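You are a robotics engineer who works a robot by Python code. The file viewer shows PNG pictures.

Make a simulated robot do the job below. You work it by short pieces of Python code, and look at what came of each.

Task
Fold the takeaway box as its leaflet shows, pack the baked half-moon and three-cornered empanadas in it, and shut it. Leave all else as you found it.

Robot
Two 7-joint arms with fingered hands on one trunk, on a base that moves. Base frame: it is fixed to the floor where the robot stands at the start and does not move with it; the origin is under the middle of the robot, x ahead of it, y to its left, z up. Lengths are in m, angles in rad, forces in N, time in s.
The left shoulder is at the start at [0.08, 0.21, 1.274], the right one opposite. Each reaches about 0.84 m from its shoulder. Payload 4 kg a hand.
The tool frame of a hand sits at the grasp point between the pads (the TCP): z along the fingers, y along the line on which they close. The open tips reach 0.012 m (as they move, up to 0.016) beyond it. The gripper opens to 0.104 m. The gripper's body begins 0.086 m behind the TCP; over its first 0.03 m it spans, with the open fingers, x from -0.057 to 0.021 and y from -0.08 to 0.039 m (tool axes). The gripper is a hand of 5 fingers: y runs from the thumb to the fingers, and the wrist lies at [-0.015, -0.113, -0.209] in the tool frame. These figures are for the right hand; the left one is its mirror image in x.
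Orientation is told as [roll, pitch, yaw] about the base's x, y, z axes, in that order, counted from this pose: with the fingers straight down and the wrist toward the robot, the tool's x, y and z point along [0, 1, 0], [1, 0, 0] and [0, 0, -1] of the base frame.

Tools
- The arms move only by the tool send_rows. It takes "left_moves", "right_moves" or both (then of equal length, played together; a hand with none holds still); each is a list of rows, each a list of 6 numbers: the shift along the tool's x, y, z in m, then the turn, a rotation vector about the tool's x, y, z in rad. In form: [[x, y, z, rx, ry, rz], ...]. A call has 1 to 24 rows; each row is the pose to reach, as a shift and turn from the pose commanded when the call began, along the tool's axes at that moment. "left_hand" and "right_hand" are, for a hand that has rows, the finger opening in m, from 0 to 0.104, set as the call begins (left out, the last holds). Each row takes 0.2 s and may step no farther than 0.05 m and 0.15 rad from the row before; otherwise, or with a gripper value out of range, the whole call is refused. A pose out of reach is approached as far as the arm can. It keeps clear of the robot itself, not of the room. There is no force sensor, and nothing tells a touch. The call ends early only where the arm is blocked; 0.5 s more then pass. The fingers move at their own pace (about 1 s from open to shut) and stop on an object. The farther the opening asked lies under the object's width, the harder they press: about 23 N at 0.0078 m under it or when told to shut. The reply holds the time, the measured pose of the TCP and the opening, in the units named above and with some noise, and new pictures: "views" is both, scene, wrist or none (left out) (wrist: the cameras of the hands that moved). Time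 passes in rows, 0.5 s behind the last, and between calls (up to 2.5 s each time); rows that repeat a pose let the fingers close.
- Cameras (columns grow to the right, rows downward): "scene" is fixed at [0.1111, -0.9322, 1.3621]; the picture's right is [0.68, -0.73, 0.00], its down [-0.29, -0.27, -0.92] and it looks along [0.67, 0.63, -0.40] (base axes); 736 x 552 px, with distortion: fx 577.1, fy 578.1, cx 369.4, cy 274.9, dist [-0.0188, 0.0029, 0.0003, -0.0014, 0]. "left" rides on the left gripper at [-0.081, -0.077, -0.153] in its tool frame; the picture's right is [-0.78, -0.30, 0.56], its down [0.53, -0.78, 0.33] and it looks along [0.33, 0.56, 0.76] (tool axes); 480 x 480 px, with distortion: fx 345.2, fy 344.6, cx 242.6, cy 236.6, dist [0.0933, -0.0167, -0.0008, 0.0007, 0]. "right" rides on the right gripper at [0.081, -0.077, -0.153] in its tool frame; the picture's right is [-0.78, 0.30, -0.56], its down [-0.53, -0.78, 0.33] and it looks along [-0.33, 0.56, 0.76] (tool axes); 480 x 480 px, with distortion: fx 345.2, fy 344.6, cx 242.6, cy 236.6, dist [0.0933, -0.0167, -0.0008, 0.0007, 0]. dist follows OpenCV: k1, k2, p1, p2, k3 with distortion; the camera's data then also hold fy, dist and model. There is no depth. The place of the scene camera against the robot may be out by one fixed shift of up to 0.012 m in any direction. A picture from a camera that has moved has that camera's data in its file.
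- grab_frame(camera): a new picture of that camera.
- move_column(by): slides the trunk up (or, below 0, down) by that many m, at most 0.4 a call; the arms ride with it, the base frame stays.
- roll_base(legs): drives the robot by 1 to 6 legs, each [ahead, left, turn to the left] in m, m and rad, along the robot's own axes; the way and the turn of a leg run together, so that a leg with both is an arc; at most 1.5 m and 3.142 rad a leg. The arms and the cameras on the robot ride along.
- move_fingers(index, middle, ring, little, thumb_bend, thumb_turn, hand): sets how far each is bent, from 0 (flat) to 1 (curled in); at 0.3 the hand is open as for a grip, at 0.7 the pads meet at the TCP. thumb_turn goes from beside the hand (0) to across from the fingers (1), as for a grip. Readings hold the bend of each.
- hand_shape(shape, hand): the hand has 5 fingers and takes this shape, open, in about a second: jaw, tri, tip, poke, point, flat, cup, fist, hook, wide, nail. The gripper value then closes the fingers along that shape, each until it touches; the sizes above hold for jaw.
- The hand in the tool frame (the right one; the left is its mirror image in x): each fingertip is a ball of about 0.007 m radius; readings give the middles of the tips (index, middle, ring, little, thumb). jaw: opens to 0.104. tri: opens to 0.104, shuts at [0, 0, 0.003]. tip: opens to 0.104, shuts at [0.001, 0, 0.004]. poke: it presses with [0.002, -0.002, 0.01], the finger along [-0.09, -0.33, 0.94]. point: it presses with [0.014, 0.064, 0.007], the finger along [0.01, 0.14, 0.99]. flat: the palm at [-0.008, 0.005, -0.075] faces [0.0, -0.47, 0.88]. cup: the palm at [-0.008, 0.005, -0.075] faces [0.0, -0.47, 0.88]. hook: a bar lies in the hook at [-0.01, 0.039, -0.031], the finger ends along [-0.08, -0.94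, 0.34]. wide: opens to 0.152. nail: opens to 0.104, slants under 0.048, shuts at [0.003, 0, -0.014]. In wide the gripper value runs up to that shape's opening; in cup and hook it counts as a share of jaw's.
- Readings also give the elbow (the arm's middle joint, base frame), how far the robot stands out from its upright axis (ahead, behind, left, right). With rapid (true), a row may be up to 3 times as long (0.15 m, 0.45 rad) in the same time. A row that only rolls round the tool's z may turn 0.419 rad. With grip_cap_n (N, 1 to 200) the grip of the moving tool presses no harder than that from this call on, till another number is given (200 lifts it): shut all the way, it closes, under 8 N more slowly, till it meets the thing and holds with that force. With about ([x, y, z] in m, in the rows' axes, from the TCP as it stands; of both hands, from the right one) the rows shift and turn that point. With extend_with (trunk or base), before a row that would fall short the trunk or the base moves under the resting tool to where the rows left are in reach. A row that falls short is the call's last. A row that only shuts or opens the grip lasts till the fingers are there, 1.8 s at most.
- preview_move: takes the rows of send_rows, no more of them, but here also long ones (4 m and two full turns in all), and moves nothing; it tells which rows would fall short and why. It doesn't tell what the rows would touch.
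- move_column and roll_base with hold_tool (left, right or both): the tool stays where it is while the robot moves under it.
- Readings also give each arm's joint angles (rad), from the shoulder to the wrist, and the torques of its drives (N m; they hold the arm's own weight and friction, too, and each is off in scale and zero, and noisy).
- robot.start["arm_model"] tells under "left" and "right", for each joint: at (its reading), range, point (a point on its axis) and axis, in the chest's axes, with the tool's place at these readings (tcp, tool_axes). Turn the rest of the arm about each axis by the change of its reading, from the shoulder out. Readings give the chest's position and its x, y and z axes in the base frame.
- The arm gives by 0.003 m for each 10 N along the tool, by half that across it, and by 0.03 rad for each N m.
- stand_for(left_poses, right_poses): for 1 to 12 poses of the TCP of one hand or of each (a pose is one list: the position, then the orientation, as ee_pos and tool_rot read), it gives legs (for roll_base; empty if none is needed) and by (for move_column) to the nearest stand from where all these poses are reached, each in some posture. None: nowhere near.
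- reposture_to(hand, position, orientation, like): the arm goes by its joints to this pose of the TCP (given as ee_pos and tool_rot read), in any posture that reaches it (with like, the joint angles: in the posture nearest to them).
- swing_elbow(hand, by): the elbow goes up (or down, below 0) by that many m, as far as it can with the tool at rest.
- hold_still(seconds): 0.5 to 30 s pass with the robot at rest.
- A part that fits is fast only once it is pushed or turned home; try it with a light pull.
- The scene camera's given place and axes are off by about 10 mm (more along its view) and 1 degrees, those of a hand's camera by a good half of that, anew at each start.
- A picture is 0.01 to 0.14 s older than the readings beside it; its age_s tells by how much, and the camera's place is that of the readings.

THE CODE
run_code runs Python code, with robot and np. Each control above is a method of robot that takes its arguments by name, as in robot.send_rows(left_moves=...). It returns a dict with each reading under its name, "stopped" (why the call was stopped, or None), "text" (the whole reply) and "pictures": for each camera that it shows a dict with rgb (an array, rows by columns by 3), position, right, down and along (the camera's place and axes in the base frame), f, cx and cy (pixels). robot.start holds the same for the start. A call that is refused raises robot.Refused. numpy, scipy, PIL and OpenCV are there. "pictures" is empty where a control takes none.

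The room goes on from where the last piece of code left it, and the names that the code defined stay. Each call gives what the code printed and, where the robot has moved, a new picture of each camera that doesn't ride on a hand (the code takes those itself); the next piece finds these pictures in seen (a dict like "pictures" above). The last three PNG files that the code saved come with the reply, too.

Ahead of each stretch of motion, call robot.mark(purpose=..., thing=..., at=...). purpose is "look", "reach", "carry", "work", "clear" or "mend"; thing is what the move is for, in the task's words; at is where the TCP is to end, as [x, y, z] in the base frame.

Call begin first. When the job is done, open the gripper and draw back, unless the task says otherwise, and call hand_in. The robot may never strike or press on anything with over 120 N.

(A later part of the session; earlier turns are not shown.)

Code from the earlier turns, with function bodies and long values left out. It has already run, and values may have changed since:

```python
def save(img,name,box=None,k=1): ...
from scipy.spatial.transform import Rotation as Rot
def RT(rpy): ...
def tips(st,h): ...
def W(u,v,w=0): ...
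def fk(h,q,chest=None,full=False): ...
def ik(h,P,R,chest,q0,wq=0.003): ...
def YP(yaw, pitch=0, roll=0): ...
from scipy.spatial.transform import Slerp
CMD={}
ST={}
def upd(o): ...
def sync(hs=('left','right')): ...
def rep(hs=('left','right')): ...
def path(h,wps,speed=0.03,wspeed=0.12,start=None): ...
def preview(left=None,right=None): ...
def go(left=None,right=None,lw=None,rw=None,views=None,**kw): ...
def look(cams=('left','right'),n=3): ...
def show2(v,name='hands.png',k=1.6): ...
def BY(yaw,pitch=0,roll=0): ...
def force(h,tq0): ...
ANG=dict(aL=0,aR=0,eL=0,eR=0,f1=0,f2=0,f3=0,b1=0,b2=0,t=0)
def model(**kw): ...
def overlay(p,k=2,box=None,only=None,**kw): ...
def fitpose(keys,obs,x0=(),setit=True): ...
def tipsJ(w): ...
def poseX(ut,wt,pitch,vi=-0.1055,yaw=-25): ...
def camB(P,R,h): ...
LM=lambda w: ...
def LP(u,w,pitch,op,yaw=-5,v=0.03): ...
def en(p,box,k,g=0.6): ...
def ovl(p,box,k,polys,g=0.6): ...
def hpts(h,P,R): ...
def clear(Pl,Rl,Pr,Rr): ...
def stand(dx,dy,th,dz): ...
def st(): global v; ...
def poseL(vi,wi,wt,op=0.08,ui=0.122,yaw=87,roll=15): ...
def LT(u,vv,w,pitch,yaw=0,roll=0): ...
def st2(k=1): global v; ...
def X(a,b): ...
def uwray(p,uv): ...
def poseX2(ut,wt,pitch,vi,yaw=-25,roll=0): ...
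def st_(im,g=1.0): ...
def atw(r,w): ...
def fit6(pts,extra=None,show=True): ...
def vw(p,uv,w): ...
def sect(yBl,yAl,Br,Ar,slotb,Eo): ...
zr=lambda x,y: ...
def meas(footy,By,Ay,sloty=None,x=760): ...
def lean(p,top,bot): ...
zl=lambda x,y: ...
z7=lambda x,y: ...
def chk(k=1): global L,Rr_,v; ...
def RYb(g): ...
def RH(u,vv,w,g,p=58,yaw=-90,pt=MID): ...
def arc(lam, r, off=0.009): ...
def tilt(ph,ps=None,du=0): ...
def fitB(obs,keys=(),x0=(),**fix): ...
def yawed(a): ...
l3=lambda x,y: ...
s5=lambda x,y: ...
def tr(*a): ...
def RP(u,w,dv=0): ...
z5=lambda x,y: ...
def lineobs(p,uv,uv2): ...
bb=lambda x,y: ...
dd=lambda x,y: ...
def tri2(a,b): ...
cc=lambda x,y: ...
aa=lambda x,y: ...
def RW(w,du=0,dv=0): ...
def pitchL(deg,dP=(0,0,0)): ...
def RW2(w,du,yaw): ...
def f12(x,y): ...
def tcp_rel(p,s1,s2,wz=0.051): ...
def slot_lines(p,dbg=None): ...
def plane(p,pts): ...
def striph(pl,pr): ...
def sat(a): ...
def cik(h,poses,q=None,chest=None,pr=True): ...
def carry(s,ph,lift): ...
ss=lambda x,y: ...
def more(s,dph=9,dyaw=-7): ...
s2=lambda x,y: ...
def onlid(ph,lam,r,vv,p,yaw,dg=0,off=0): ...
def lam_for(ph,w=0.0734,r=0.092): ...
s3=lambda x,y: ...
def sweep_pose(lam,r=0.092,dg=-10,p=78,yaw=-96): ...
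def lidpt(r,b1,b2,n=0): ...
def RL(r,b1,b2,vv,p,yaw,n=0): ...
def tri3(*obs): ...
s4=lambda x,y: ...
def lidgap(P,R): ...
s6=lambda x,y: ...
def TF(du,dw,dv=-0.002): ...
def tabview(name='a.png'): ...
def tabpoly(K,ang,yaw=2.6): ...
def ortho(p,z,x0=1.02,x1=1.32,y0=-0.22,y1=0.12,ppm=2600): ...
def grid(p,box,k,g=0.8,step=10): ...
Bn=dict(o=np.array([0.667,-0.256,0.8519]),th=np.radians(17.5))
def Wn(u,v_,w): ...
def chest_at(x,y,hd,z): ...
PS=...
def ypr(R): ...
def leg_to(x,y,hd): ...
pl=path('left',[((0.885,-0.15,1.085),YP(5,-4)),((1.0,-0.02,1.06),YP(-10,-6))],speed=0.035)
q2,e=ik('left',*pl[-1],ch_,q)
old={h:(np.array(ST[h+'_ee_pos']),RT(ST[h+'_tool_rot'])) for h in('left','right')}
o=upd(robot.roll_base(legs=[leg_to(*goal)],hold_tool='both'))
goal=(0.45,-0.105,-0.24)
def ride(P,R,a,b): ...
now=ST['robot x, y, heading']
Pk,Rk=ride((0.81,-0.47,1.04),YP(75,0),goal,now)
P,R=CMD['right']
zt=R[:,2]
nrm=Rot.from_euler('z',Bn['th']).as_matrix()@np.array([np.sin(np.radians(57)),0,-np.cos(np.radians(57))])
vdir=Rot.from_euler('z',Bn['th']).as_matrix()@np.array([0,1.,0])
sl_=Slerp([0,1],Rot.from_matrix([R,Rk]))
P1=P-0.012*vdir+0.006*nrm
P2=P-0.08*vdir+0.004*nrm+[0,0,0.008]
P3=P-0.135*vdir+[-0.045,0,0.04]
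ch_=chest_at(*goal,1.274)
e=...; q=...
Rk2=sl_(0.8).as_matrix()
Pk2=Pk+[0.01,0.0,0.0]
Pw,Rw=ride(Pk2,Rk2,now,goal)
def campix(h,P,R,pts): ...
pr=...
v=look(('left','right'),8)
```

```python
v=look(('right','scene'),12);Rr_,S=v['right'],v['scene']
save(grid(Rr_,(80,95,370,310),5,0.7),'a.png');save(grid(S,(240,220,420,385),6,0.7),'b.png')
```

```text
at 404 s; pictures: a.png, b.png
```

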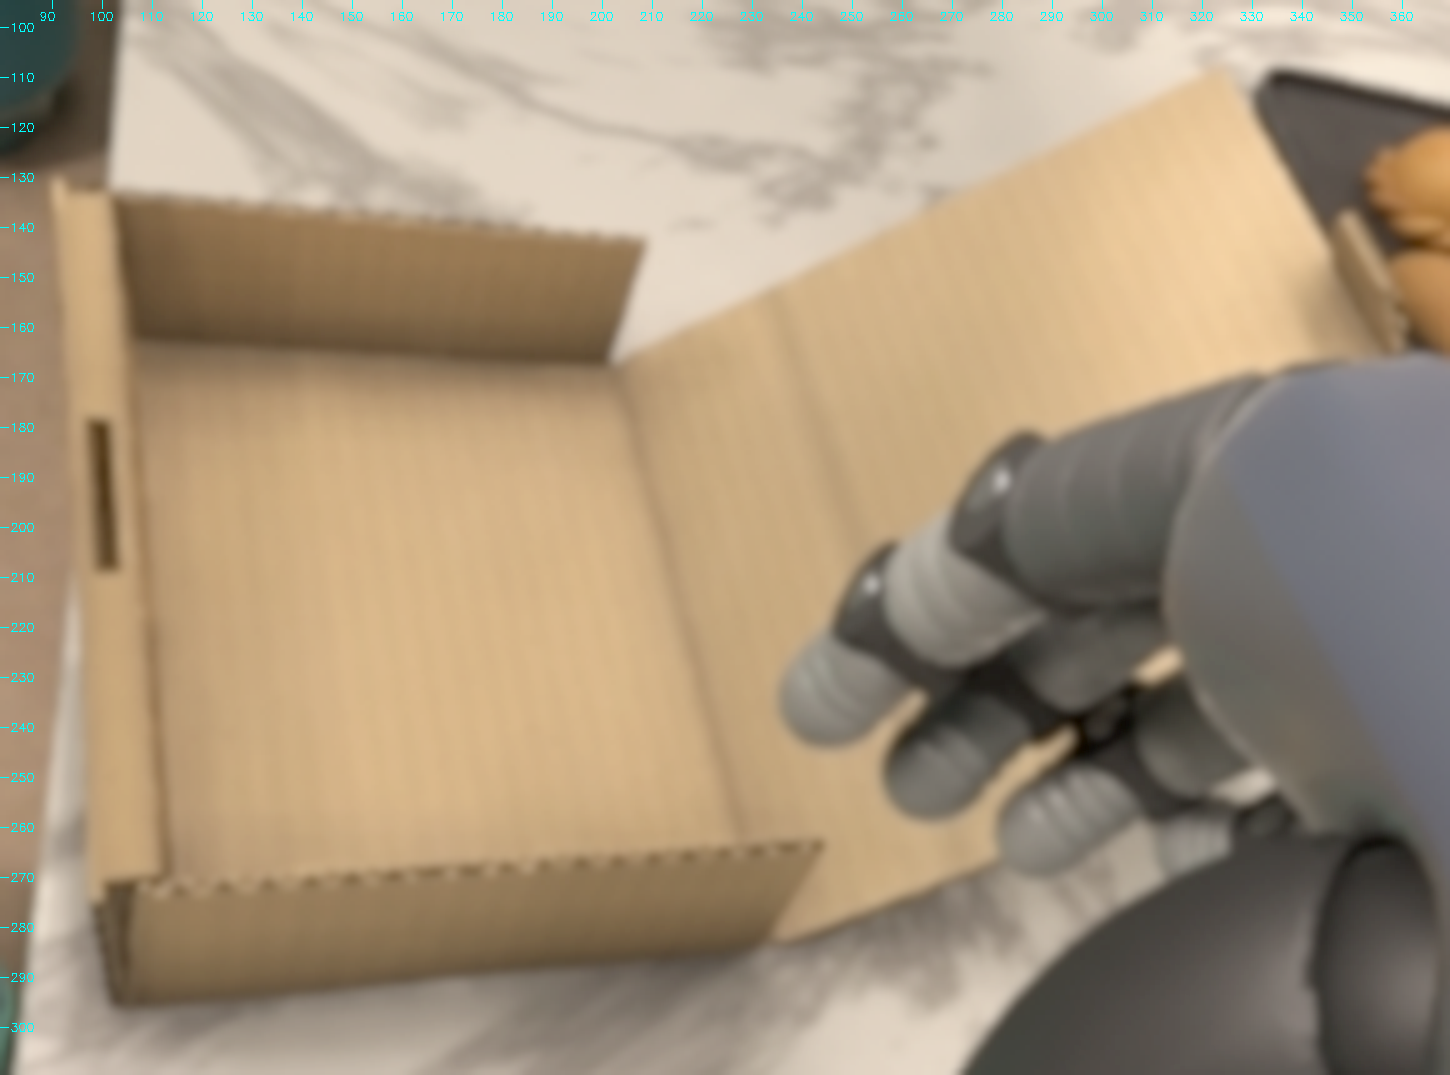

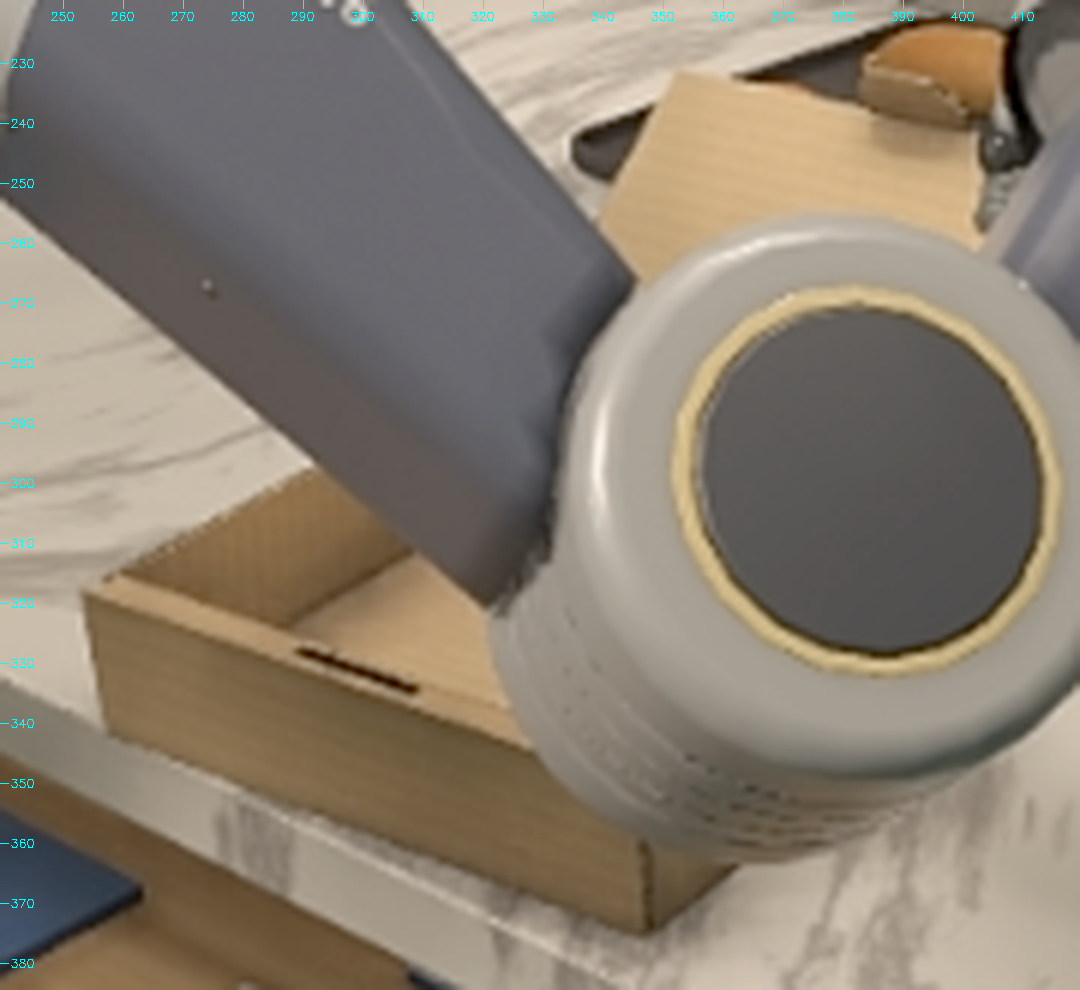

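```python
ANG.update(b1=45,b2=0,t=87)
_model0=model
def model(**kw):
    A={k:np.radians(x) for k,x in {**ANG,**kw}.items()};M=_model0(**kw)
    b=M['lid'][0];a=A['b1']+A['b2'];d=np.array([np.cos(a),0,np.sin(a)]);p=b*[1,0,1];q=p+0.135*d;V=np.array([0,0.098,0])
    M['lid']=np.array([p+V,p-V,q-V,q+V]);a+=A['t'];r=q+0.0256*np.array([np.cos(a),0,np.sin(a)]);V=np.array([0,0.02,0])
    M['tab']=np.array([q+V,q-V,r-V*.7,r+V*.7])
    s=M['strip'];m0=(s[0]+s[1])/2;m1=(s[2]+s[3])/2;V=np.array([0,0.021,0]);a0=m0+(m1-m0)*.24;a1=m0+(m1-m0)*.76
    M['lslot']=np.array([a0+V,a0-V,a1-V,a1+V]);return M
obs=[(Rr_,'base',3,(202.5,167.5)),(Rr_,'base',2,(232.5,283.5)),(Rr_,'base',1,(103,295)),(Rr_,'wallL',2,(208.5,142.5)),(Rr_,'wallR',2,(244.3,263.5)),(Rr_,'front',3,(91,131.5)),(Rr_,'front',2,(98.7,274)),(Rr_,'lid',3,(323,107.5)),(Rr_,'lid',0,(234,152)),
(S,'front',3,(253.7,318.5)),(S,'front',0,(257.5,341.5)),(S,'front',1,(346.7,375)),(S,'lid',3,(352.5,231.5))]
fitpose(['b1','b2','f1','aL','aR'],obs,[45,0,84.5,90,90])
save(overlay(Rr_,4,(70,90,380,320)),'a.png');save(overlay(S,5,(240,220,430,385)),'b.png')
print(W(0,.0975,0),W(0,-.0975,0),W(*np.insert(lidpt(.186,ANG['b1'],ANG['b2']),1,.098)))
```

```text
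o [ 0.6465 -0.2607  0.8519] th 8.44 {'b1': np.float64(39.5), 'b2': np.float64(0.9), 'f1': np.float64(85.8), 'aL': np.float64(90.9), 'aR': np.float64(88.6)} [ 0.3  0.6  0.5 -0.1 -0.7  0.8  1.2 -0.3  0.7 -0.2  0.2 -1.2 -0.4  0.1 -1.   0.3 -0.5  0.3 -0.2 -1.6 -0.3 -0.4  0.6  0.7 -0.7  0.3]
[ 0.6322 -0.1643  0.8519] [ 0.6609 -0.3572  0.8519] [ 0.9148 -0.1218  0.9718]
at 404 s; pictures: a.png, b.png
```

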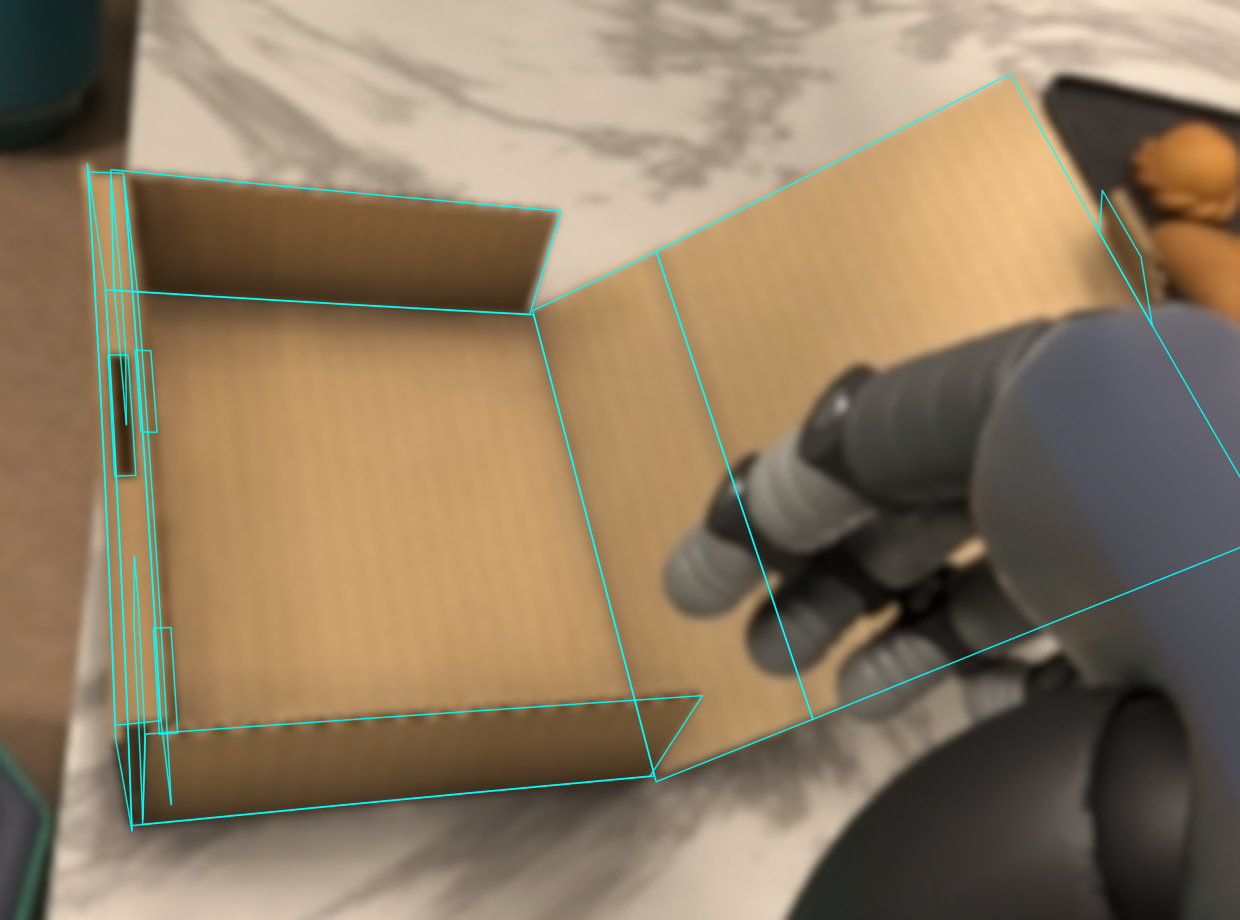

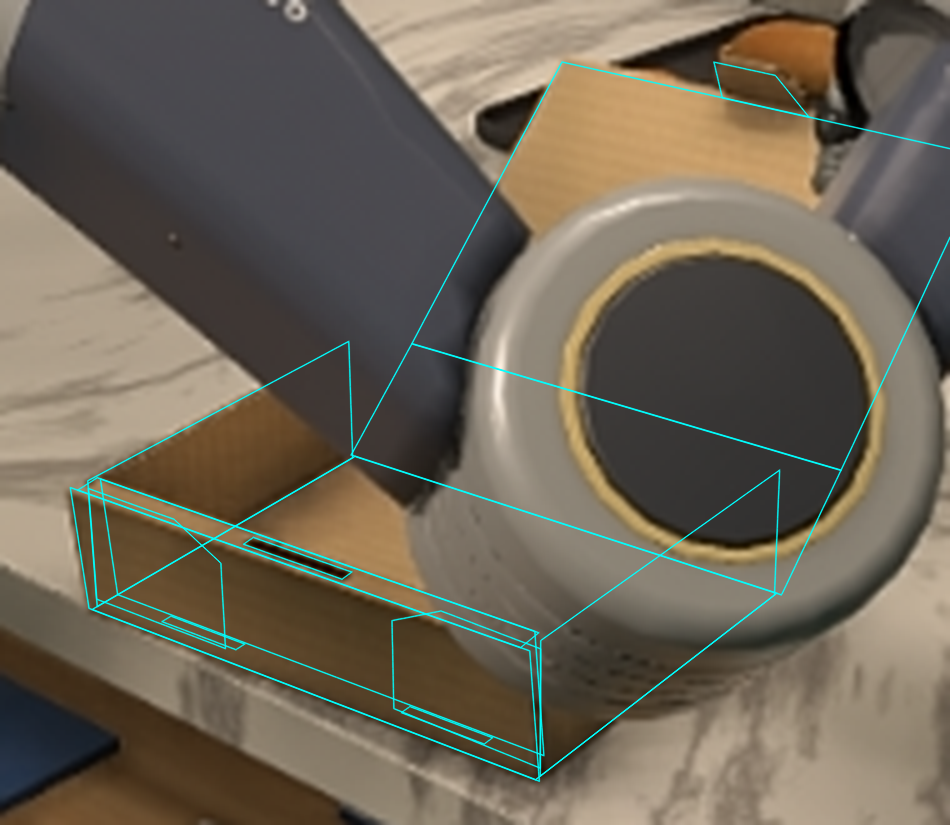

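```python
robot.mark(purpose='reach',thing='half-moon empanada',at=[1.232,0.006,0.872])
o=upd(robot.roll_base(legs=[leg_to(*goal)]));print(o['text'][-260:]);sync()
rep();print(ypr(CMD['left'][1]))
v=look(('left','right'),10);L,Rr_=v['left'],v['right'];show2(v)
save(ortho(L,0.862,ppm=3000),'a.png')
```

```text
k travel left (down, up): [-0.647, 0.193]
robot x, y, heading: [0.4527, -0.1086, -0.237]
stands out: [0.731, 0.27, 0.47, 0.486]
chest position: [0.4565, -0.1119, 1.2728]
chest axes: [[0.9723, -0.2336, -0.0034], [0.2336, 0.9723, 0.0004], [0.0033, -0.0012, 1.0]]
left pos [ 1.1367 -0.0992  1.0599] box [0.5086 0.0878 0.208 ] err mm [0. 0. 0.] rot err [0. 0. 0.] w 0.0732 
   bend [0.42, 0.42, 0.42, 0.43, 0.42, 0.99] q [0.614, 1.733, -1.831, 1.342, 1.21, -0.785, 0.901] tq [0.11, 14.31, 5.94, -1.31, -0.62, 0.56, 0.07]
right pos [ 0.8213 -0.4801  1.039 ] box [ 0.1407 -0.2426  0.1871] err mm [0. 0. 0.] rot err [0. 0. 0.] w 0.0696 
   bend [0.43, 0.43, 0.43, 0.43, 0.43, 0.99] q [0.962, 1.004, -0.871, 1.26, 1.634, -1.92, -0.92] tq [-0.06, 12.29, 4.15, 3.88, 1.15, 0.18, -0.03]
[-18.   -6.2   0. ]
at 407 s; pictures: scene, hands.png, a.png
```

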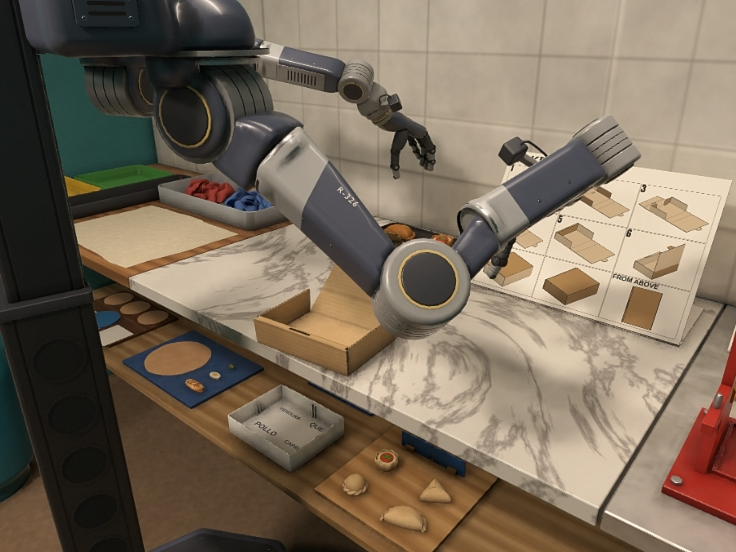

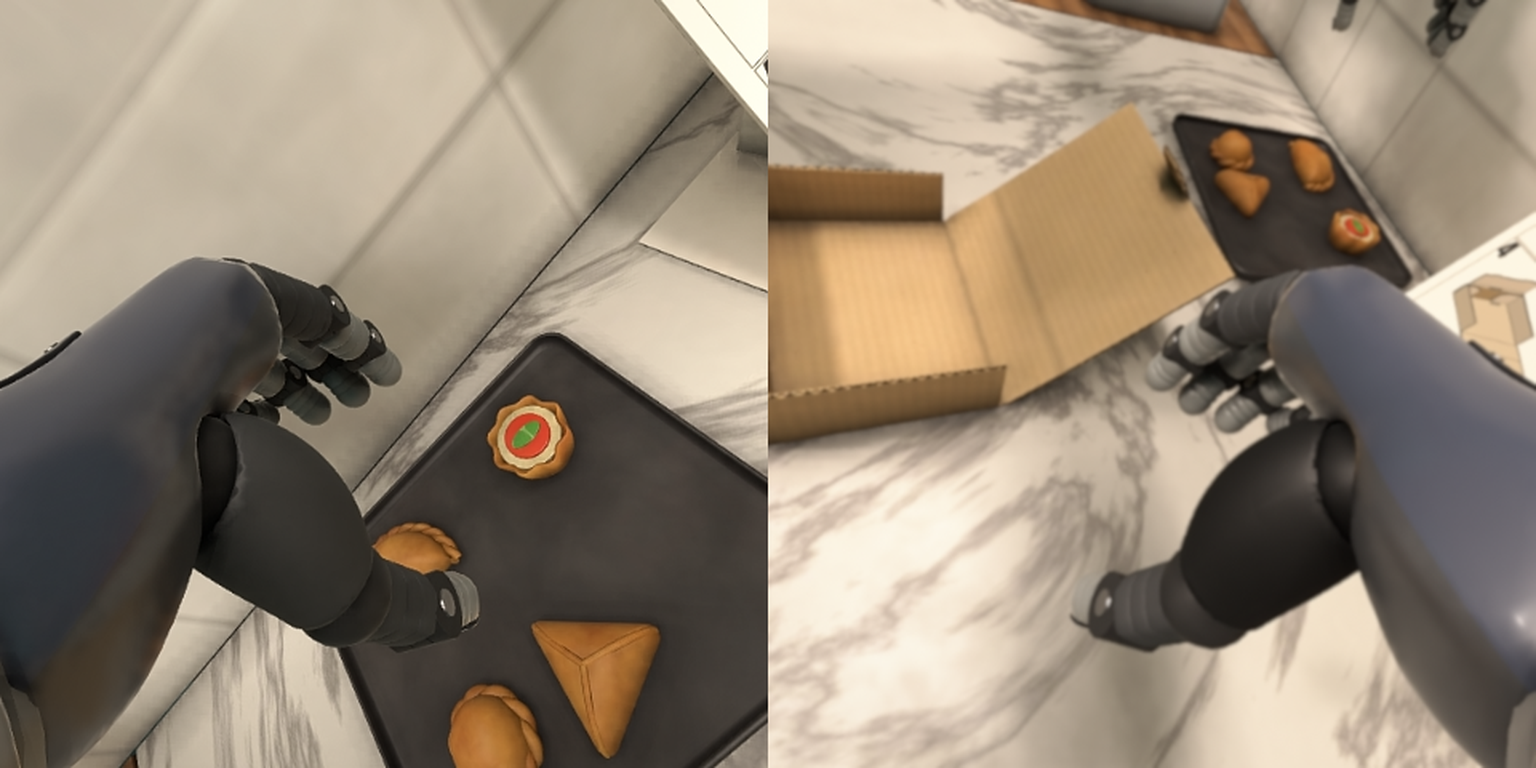

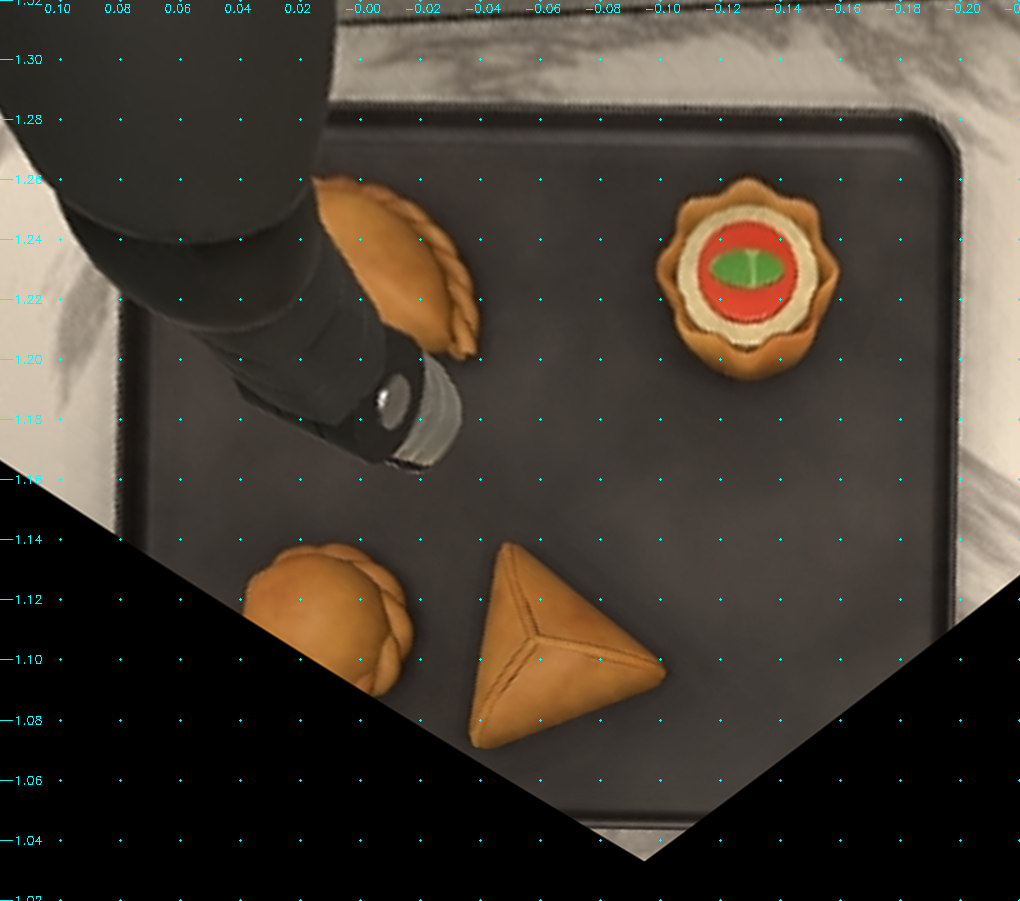

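```python
Rg=YP(-10,-4);Pg=np.array([1.233,0.007,0.872])
pl=path('left',[((1.205,-0.012,0.975),YP(-12,-5)),(Pg+[-0.002,0,0.036],Rg,0.025)],speed=0.035)
preview(left=pl+[(Pg,Rg)])
go(left=pl)
rep(['left']);print(tips(ST,'left'))
v=look(('left','right'),10);L,Rr_=v['left'],v['right'];show2(v)
save(ortho(L,0.860,x0=1.16,x1=1.31,y0=-0.07,y1=0.09,ppm=6000),'a.png')
```

```text
left 8 every row is in reach
left fingertips at the last pose, as now bent (base frame): [[1.274, -0.006, 0.872], [1.277, 0.011, 0.872], [1.281, 0.027, 0.876], [1.283, 0.042, 0.889], [1.19, 0.015, 0.867]]
left pos [1.2292 0.0075 0.9096] box [0.6157 0.1798 0.0577] err mm [-1.8  0.5  1.6] rot err [-0.001 -0.004  0.002] w 0.0732 
   bend [0.42, 0.42, 0.42, 0.43, 0.42, 0.99] q [0.531, 1.379, -1.904, 0.714, 1.36, -0.527, 0.487] tq [-0.16, 17.07, 3.78, -0.76, -0.29, 0.84, 0.06]
[[ 1.2705 -0.0058  0.9089]
 [ 1.2734  0.011   0.9093]
 [ 1.2764  0.0273  0.9128]
 [ 1.28    0.0418  0.9258]
 [ 1.1861  0.0148  0.9033]]
at 409 s; pictures: scene, hands.png, a.png
```

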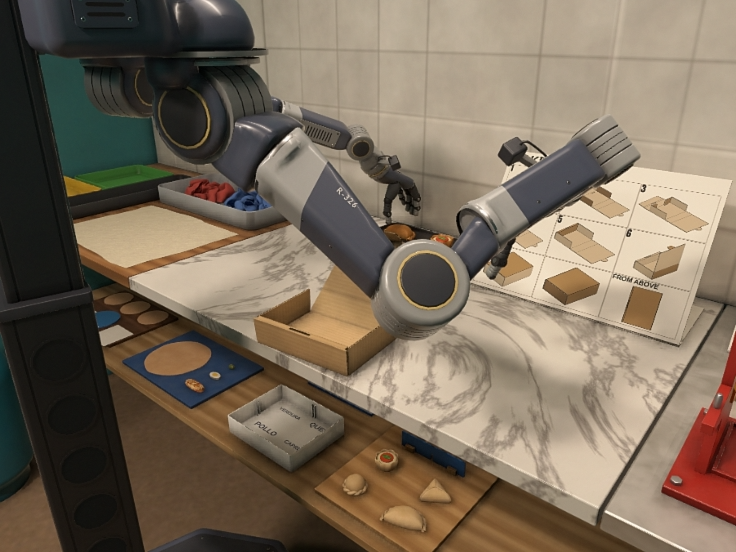

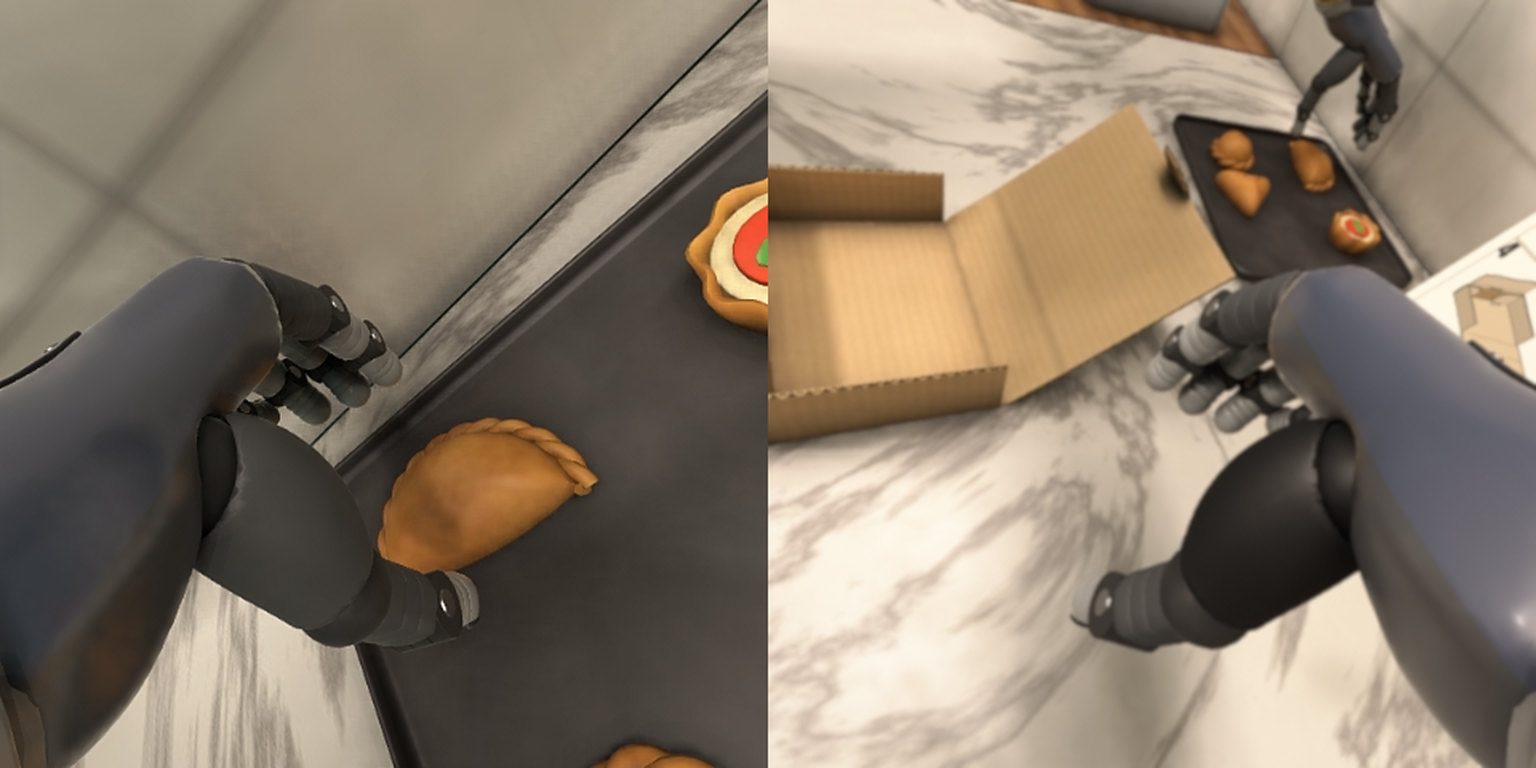

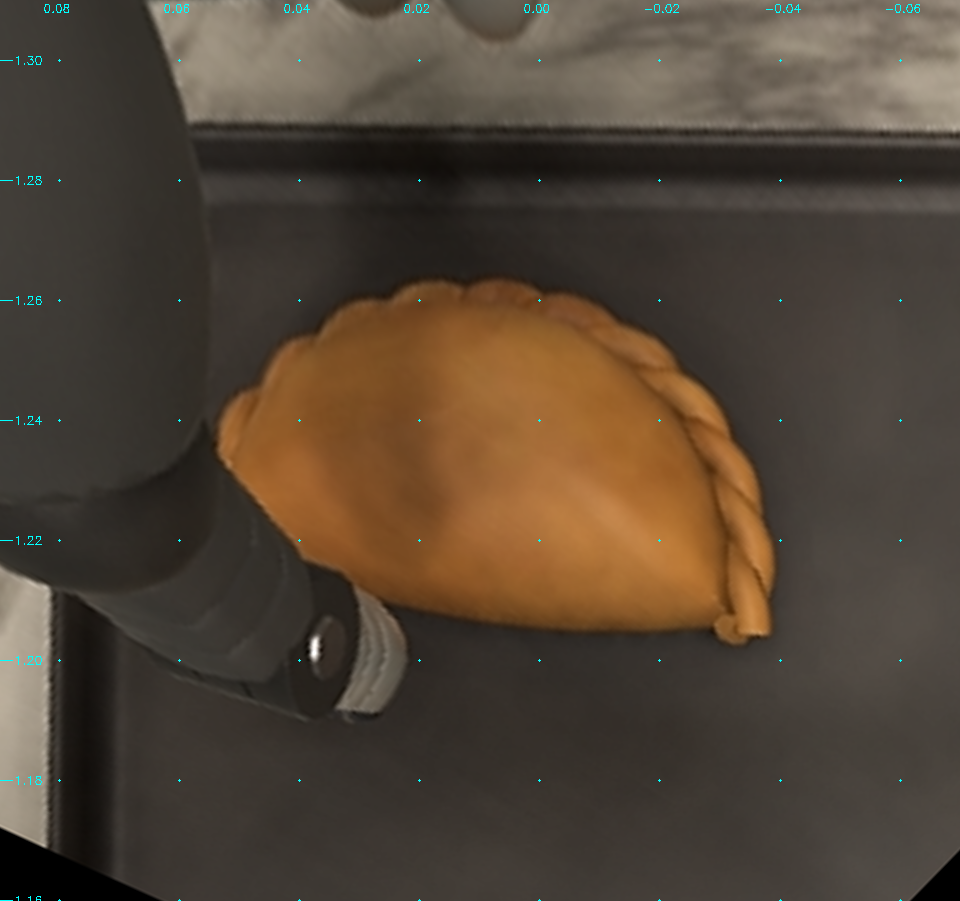

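```python
Rg=YP(-7.5,-1);Pg=np.array([1.2335,0.0065,0.8660])
pl=path('left',[(Pg+[0,0,0.02],Rg,0.007),(Pg,Rg,0.007)])
preview(left=pl);cik('left',pl[-1:])
tql=np.array(ST['left_joint torques'])
go(left=pl,lw=0.062)
rep(['left']);print(tips(ST,'left'),force('left',tql))
v=look(('left',),8);La=v['left']
if not ST['stopped']:
    go(left=[CMD['left']]*2,lw=0.0,grip_cap_n=5)
rep(['left']);print(tips(ST,'left'),force('left',tql))
v=look(('left','right'),8);L,Rr_=v['left'],v['right']
save(np.hstack([en(La,(180,180,420,440),3),en(L,(180,180,420,440),3)]),'a.png');save(en(Rr_,(240,0,440,180),4),'b.png')
```

```text
left 7 every row is in reach
left fingertips at the last pose, as now bent (base frame): [[1.275, -0.005, 0.864], [1.277, 0.012, 0.864], [1.28, 0.029, 0.868], [1.283, 0.043, 0.881], [1.189, 0.012, 0.863]]
left [1.234 0.006 0.866] err 0.0000 [ 0.39  1.27 -1.83  0.44  1.46 -0.54  0.32]
left pos [1.2339 0.0061 0.8662] box [0.6202 0.1777 0.0143] err mm [ 0.4 -0.4  0.2] rot err [-0.001  0.001 -0.003] w 0.0633 
   bend [0.46, 0.46, 0.46, 0.46, 0.46, 1.0] q [0.408, 1.274, -1.827, 0.471, 1.438, -0.546, 0.337] tq [-0.87, 15.97, 2.69, -0.73, -0.02, 0.79, -0.03]
[[ 1.2714 -0.0049  0.8629]
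 [ 1.273   0.0119  0.8626]
 [ 1.276   0.0281  0.8666]
 [ 1.2785  0.0422  0.8789]
 [ 1.1956  0.0121  0.8626]] [-0.7312  0.8669  2.4833]
left pos [1.2339 0.0061 0.8663] box [0.6202 0.1777 0.0144] err mm [ 0.4 -0.4  0.3] rot err [-0.    -0.002 -0.002] w 0.047 
   bend [0.53, 0.53, 0.57, 0.57, 0.52, 1.0] q [0.41, 1.274, -1.829, 0.473, 1.438, -0.545, 0.34] tq [-0.2, 16.2, 2.44, -0.37, -0.22, 0.75, 0.04]
[[ 1.262  -0.0038  0.8633]
 [ 1.2651  0.0134  0.8628]
 [ 1.2615  0.0306  0.8667]
 [ 1.2647  0.0441  0.8793]
 [ 1.2011  0.0111  0.8625]] [-0.3611  0.1741  1.9536]
at 413 s; pictures: scene, a.png, b.png
```

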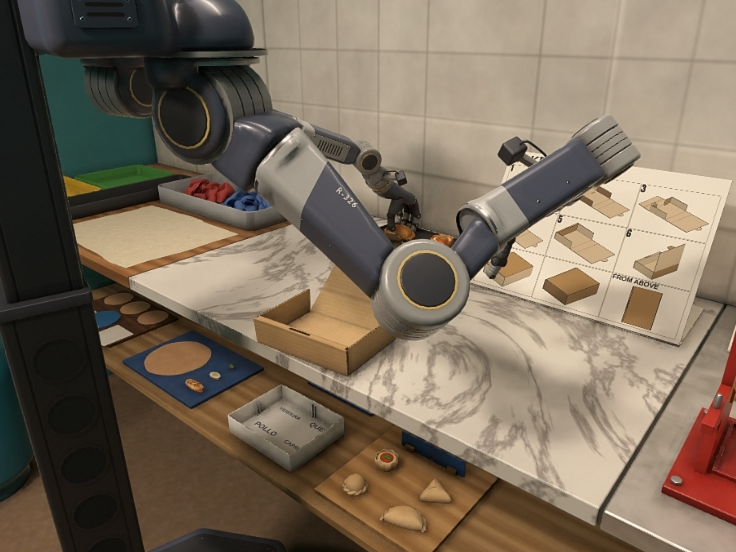

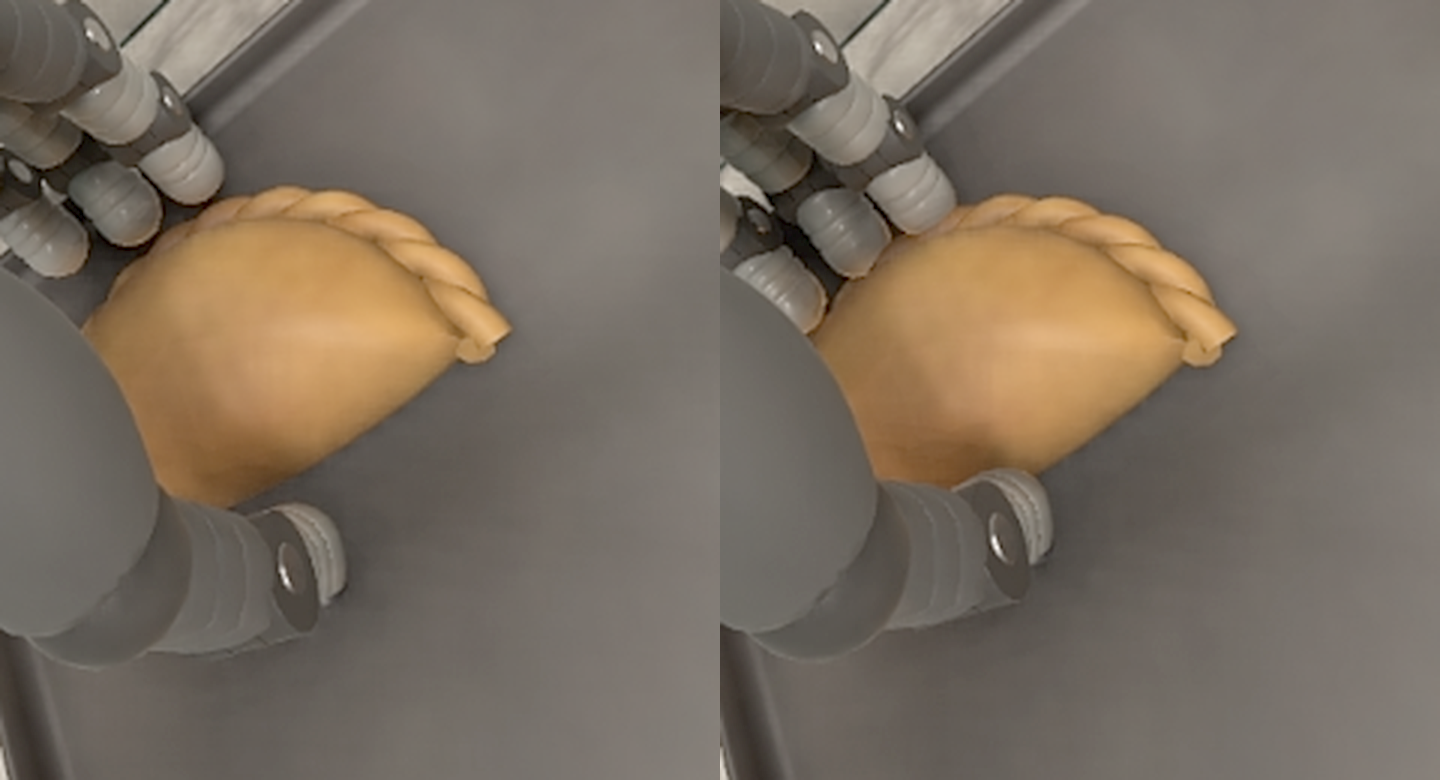

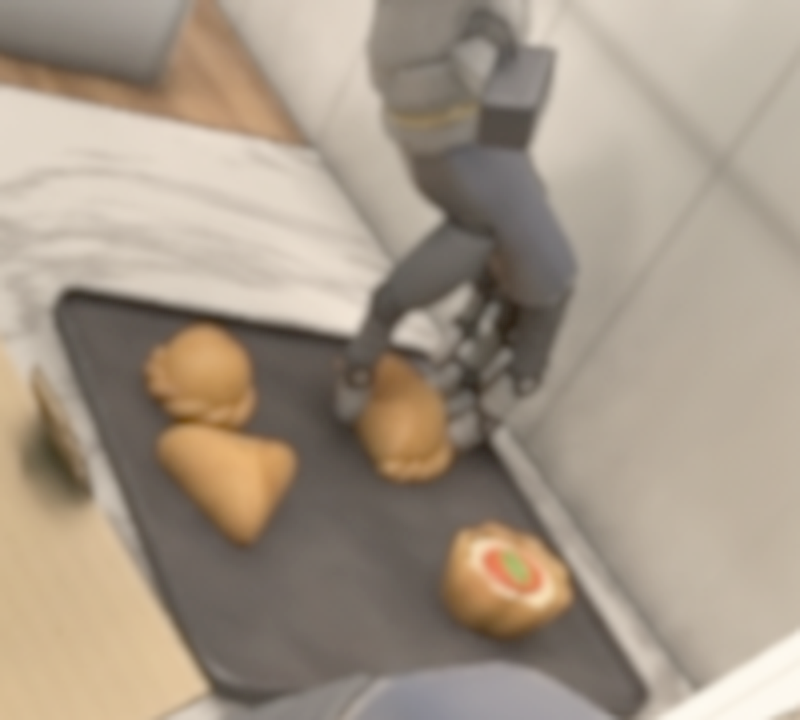

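```python
Ph=W(0.085,0.038,0.0140);Rh=BY(-90,-1);print(Ph)
robot.mark(purpose='carry',thing='half-moon empanada',at=Ph.round(3).tolist())
pl=path('left',[(Pg+[-0.001,0,0.012],Rg,0.006),(Pg+[-0.015,-0.002,0.05],YP(-9,-1),0.018)])
go(left=pl)
print(ST['left_width'],ST['left_bend'])
Lb_=look(('left',),4)['left']
def orange(p,box):
    im=p['rgb'][box[1]:box[3],box[0]:box[2]].astype(float);m=(im[...,0]>1.6*im[...,2])&(im[...,0]>90);ys,xs=np.nonzero(m);return m.sum(),xs.mean().round(1),ys.mean().round(1)
a,b=orange(L,(190,220,380,370)),orange(Lb_,(190,220,380,370));print(a,b)
if abs(ST['left_width']-0.047)<0.004 and abs(a[1]-b[1])<5 and abs(a[2]-b[2])<5:
    pl=path('left',[((1.10,-0.025,0.99),YP(-25,-1)),((0.92,-0.095,1.02),YP(-55,-1)),(W(0.095,0.048,0.125),BY(-87,-1)),(Ph+[0,0,0.062],Rh,0.02)],speed=0.04)
    preview(left=pl);go(left=pl)
rep(['left'])
v=look(('left','right'),8);L,Rr_=v['left'],v['right'];show2(v);save(overlay(L,2),'a.png')
```

```text
[ 0.725  -0.2107  0.8659]
0.0427 [0.56, 0.53, 0.59, 0.59, 0.54, 1.0]
(np.int64(8263), np.float64(89.1), np.float64(69.6)) (np.int64(7059), np.float64(96.9), np.float64(67.1))
left pos [1.2185 0.0053 0.9153] box [0.6048 0.1792 0.0634] err mm [-0.   0.8 -0.7] rot err [ 0.003  0.002 -0.005] w 0.0427 
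   bend [0.56, 0.53, 0.59, 0.59, 0.54, 1.0] q [0.531, 1.403, -1.892, 0.74, 1.379, -0.613, 0.492] tq [-0.97, 16.36, 4.36, -0.98, -0.17, 0.78, 0.02]
at 414 s; pictures: scene, hands.png, a.png
```

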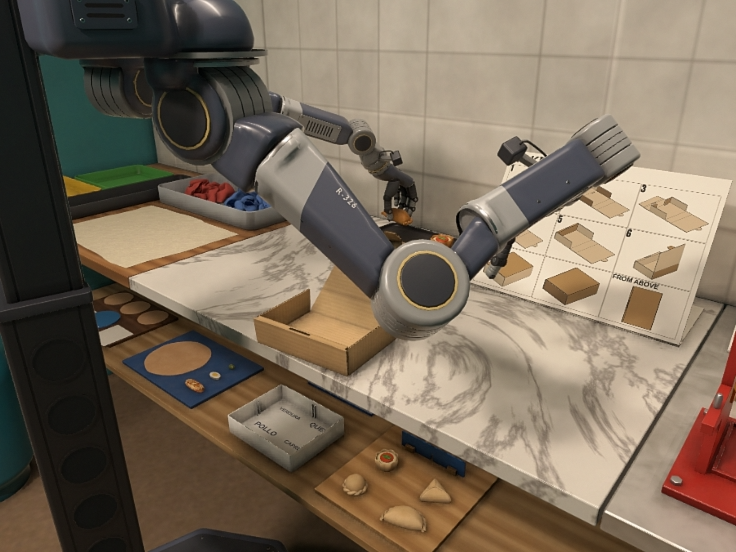

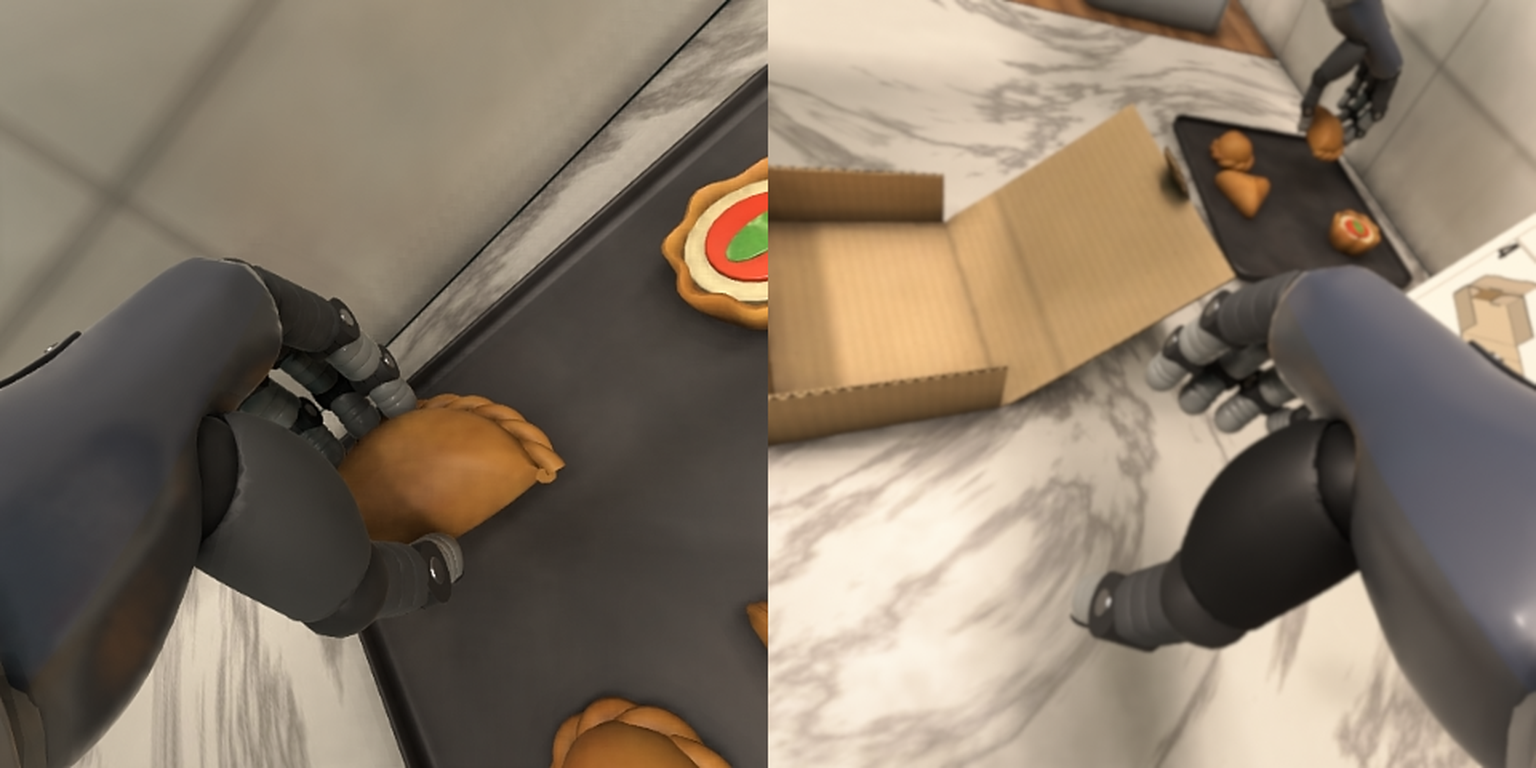

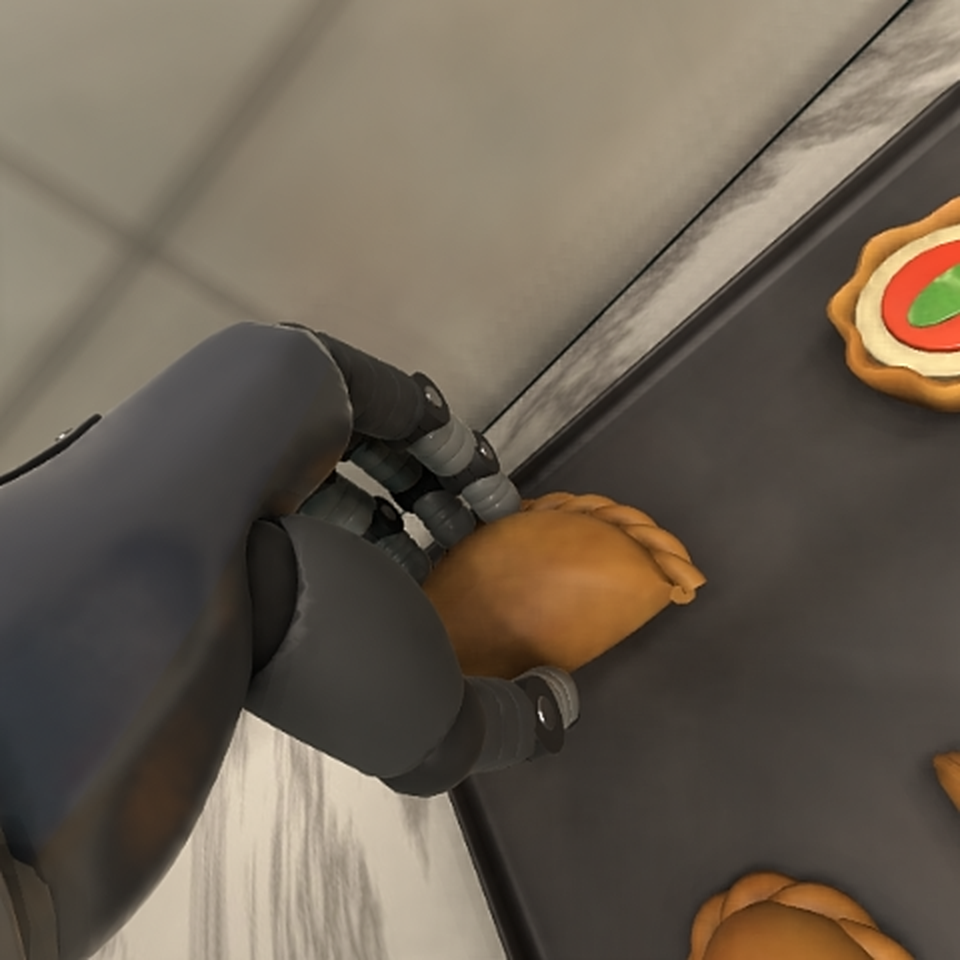

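```python
o=robot.grab_frame(camera='left');print({k:o[k] for k in o if k in('left_width','left_bend','clock','left_fingertips')})
v=look(('left','right','scene'),16);L2,Rr_,S=v['left'],v['right'],v['scene']
print(orange(L,(190,220,380,370)),orange(L2,(190,220,380,370)))
save(np.hstack([en(Rr_,(310,20,400,120),8),en(S,(365,165,435,265),8)]),'a.png')
print(tips(ST,'left'))
```

```text
{}
(np.int64(7109), np.float64(96.6), np.float64(67.2)) (np.int64(7129), np.float64(96.5), np.float64(67.2))
[[ 1.2438 -0.004   0.9121]
 [ 1.2483  0.0112  0.9112]
 [ 1.2441  0.0294  0.9159]
 [ 1.249   0.0426  0.9277]
 [ 1.1884  0.0105  0.912 ]]
at 414 s; pictures: a.png
```

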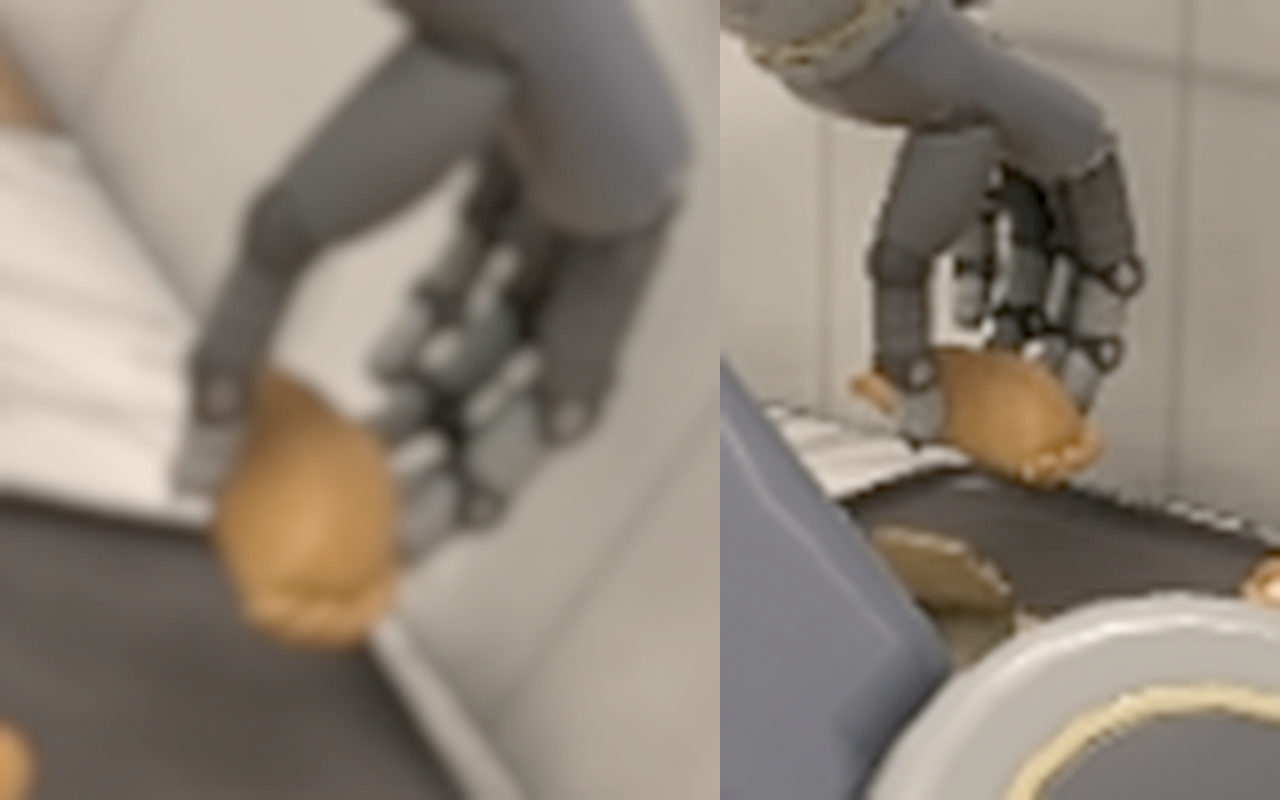

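```python
pl=path('left',[((1.17,0.0,0.945),YP(-14,-1),0.018),((1.05,-0.01,0.985),YP(-30,-1)),((0.90,-0.055,1.005),YP(-55,-1)),(W(0.10,0.06,0.115),BY(-86,-1)),(Ph+[0,0,0.062],Rh,0.015)],speed=0.033)
print(len(pl));preview(left=pl);go(left=pl)
rep(['left'])
v=look(('left','right'),8);L,Rr_=v['left'],v['right'];show2(v);save(overlay(L,2),'a.png');print(orange(L,(190,220,380,370)))
```

```text
22
left 22 every row is in reach
left fingertips at the last pose, as now bent (base frame): [[0.722, -0.237, 0.925], [0.74, -0.238, 0.925], [0.756, -0.228, 0.929], [0.77, -0.228, 0.941], [0.72, -0.18, 0.925]]
left pos [ 0.7244 -0.2114  0.9296] box [0.0843 0.0374 0.0777] err mm [-0.6 -0.7  1.7] rot err [-0.003 -0.003 -0.003] w 0.0405 
   bend [0.56, 0.54, 0.59, 0.59, 0.54, 1.0] q [0.515, 1.265, -2.04, 2.126, 0.593, -0.827, 0.771] tq [0.25, 7.19, 4.36, 3.06, -0.54, 0.75, 0.02]
(np.int64(19465), np.float64(121.1), np.float64(70.3))
at 419 s; pictures: scene, hands.png, a.png
```

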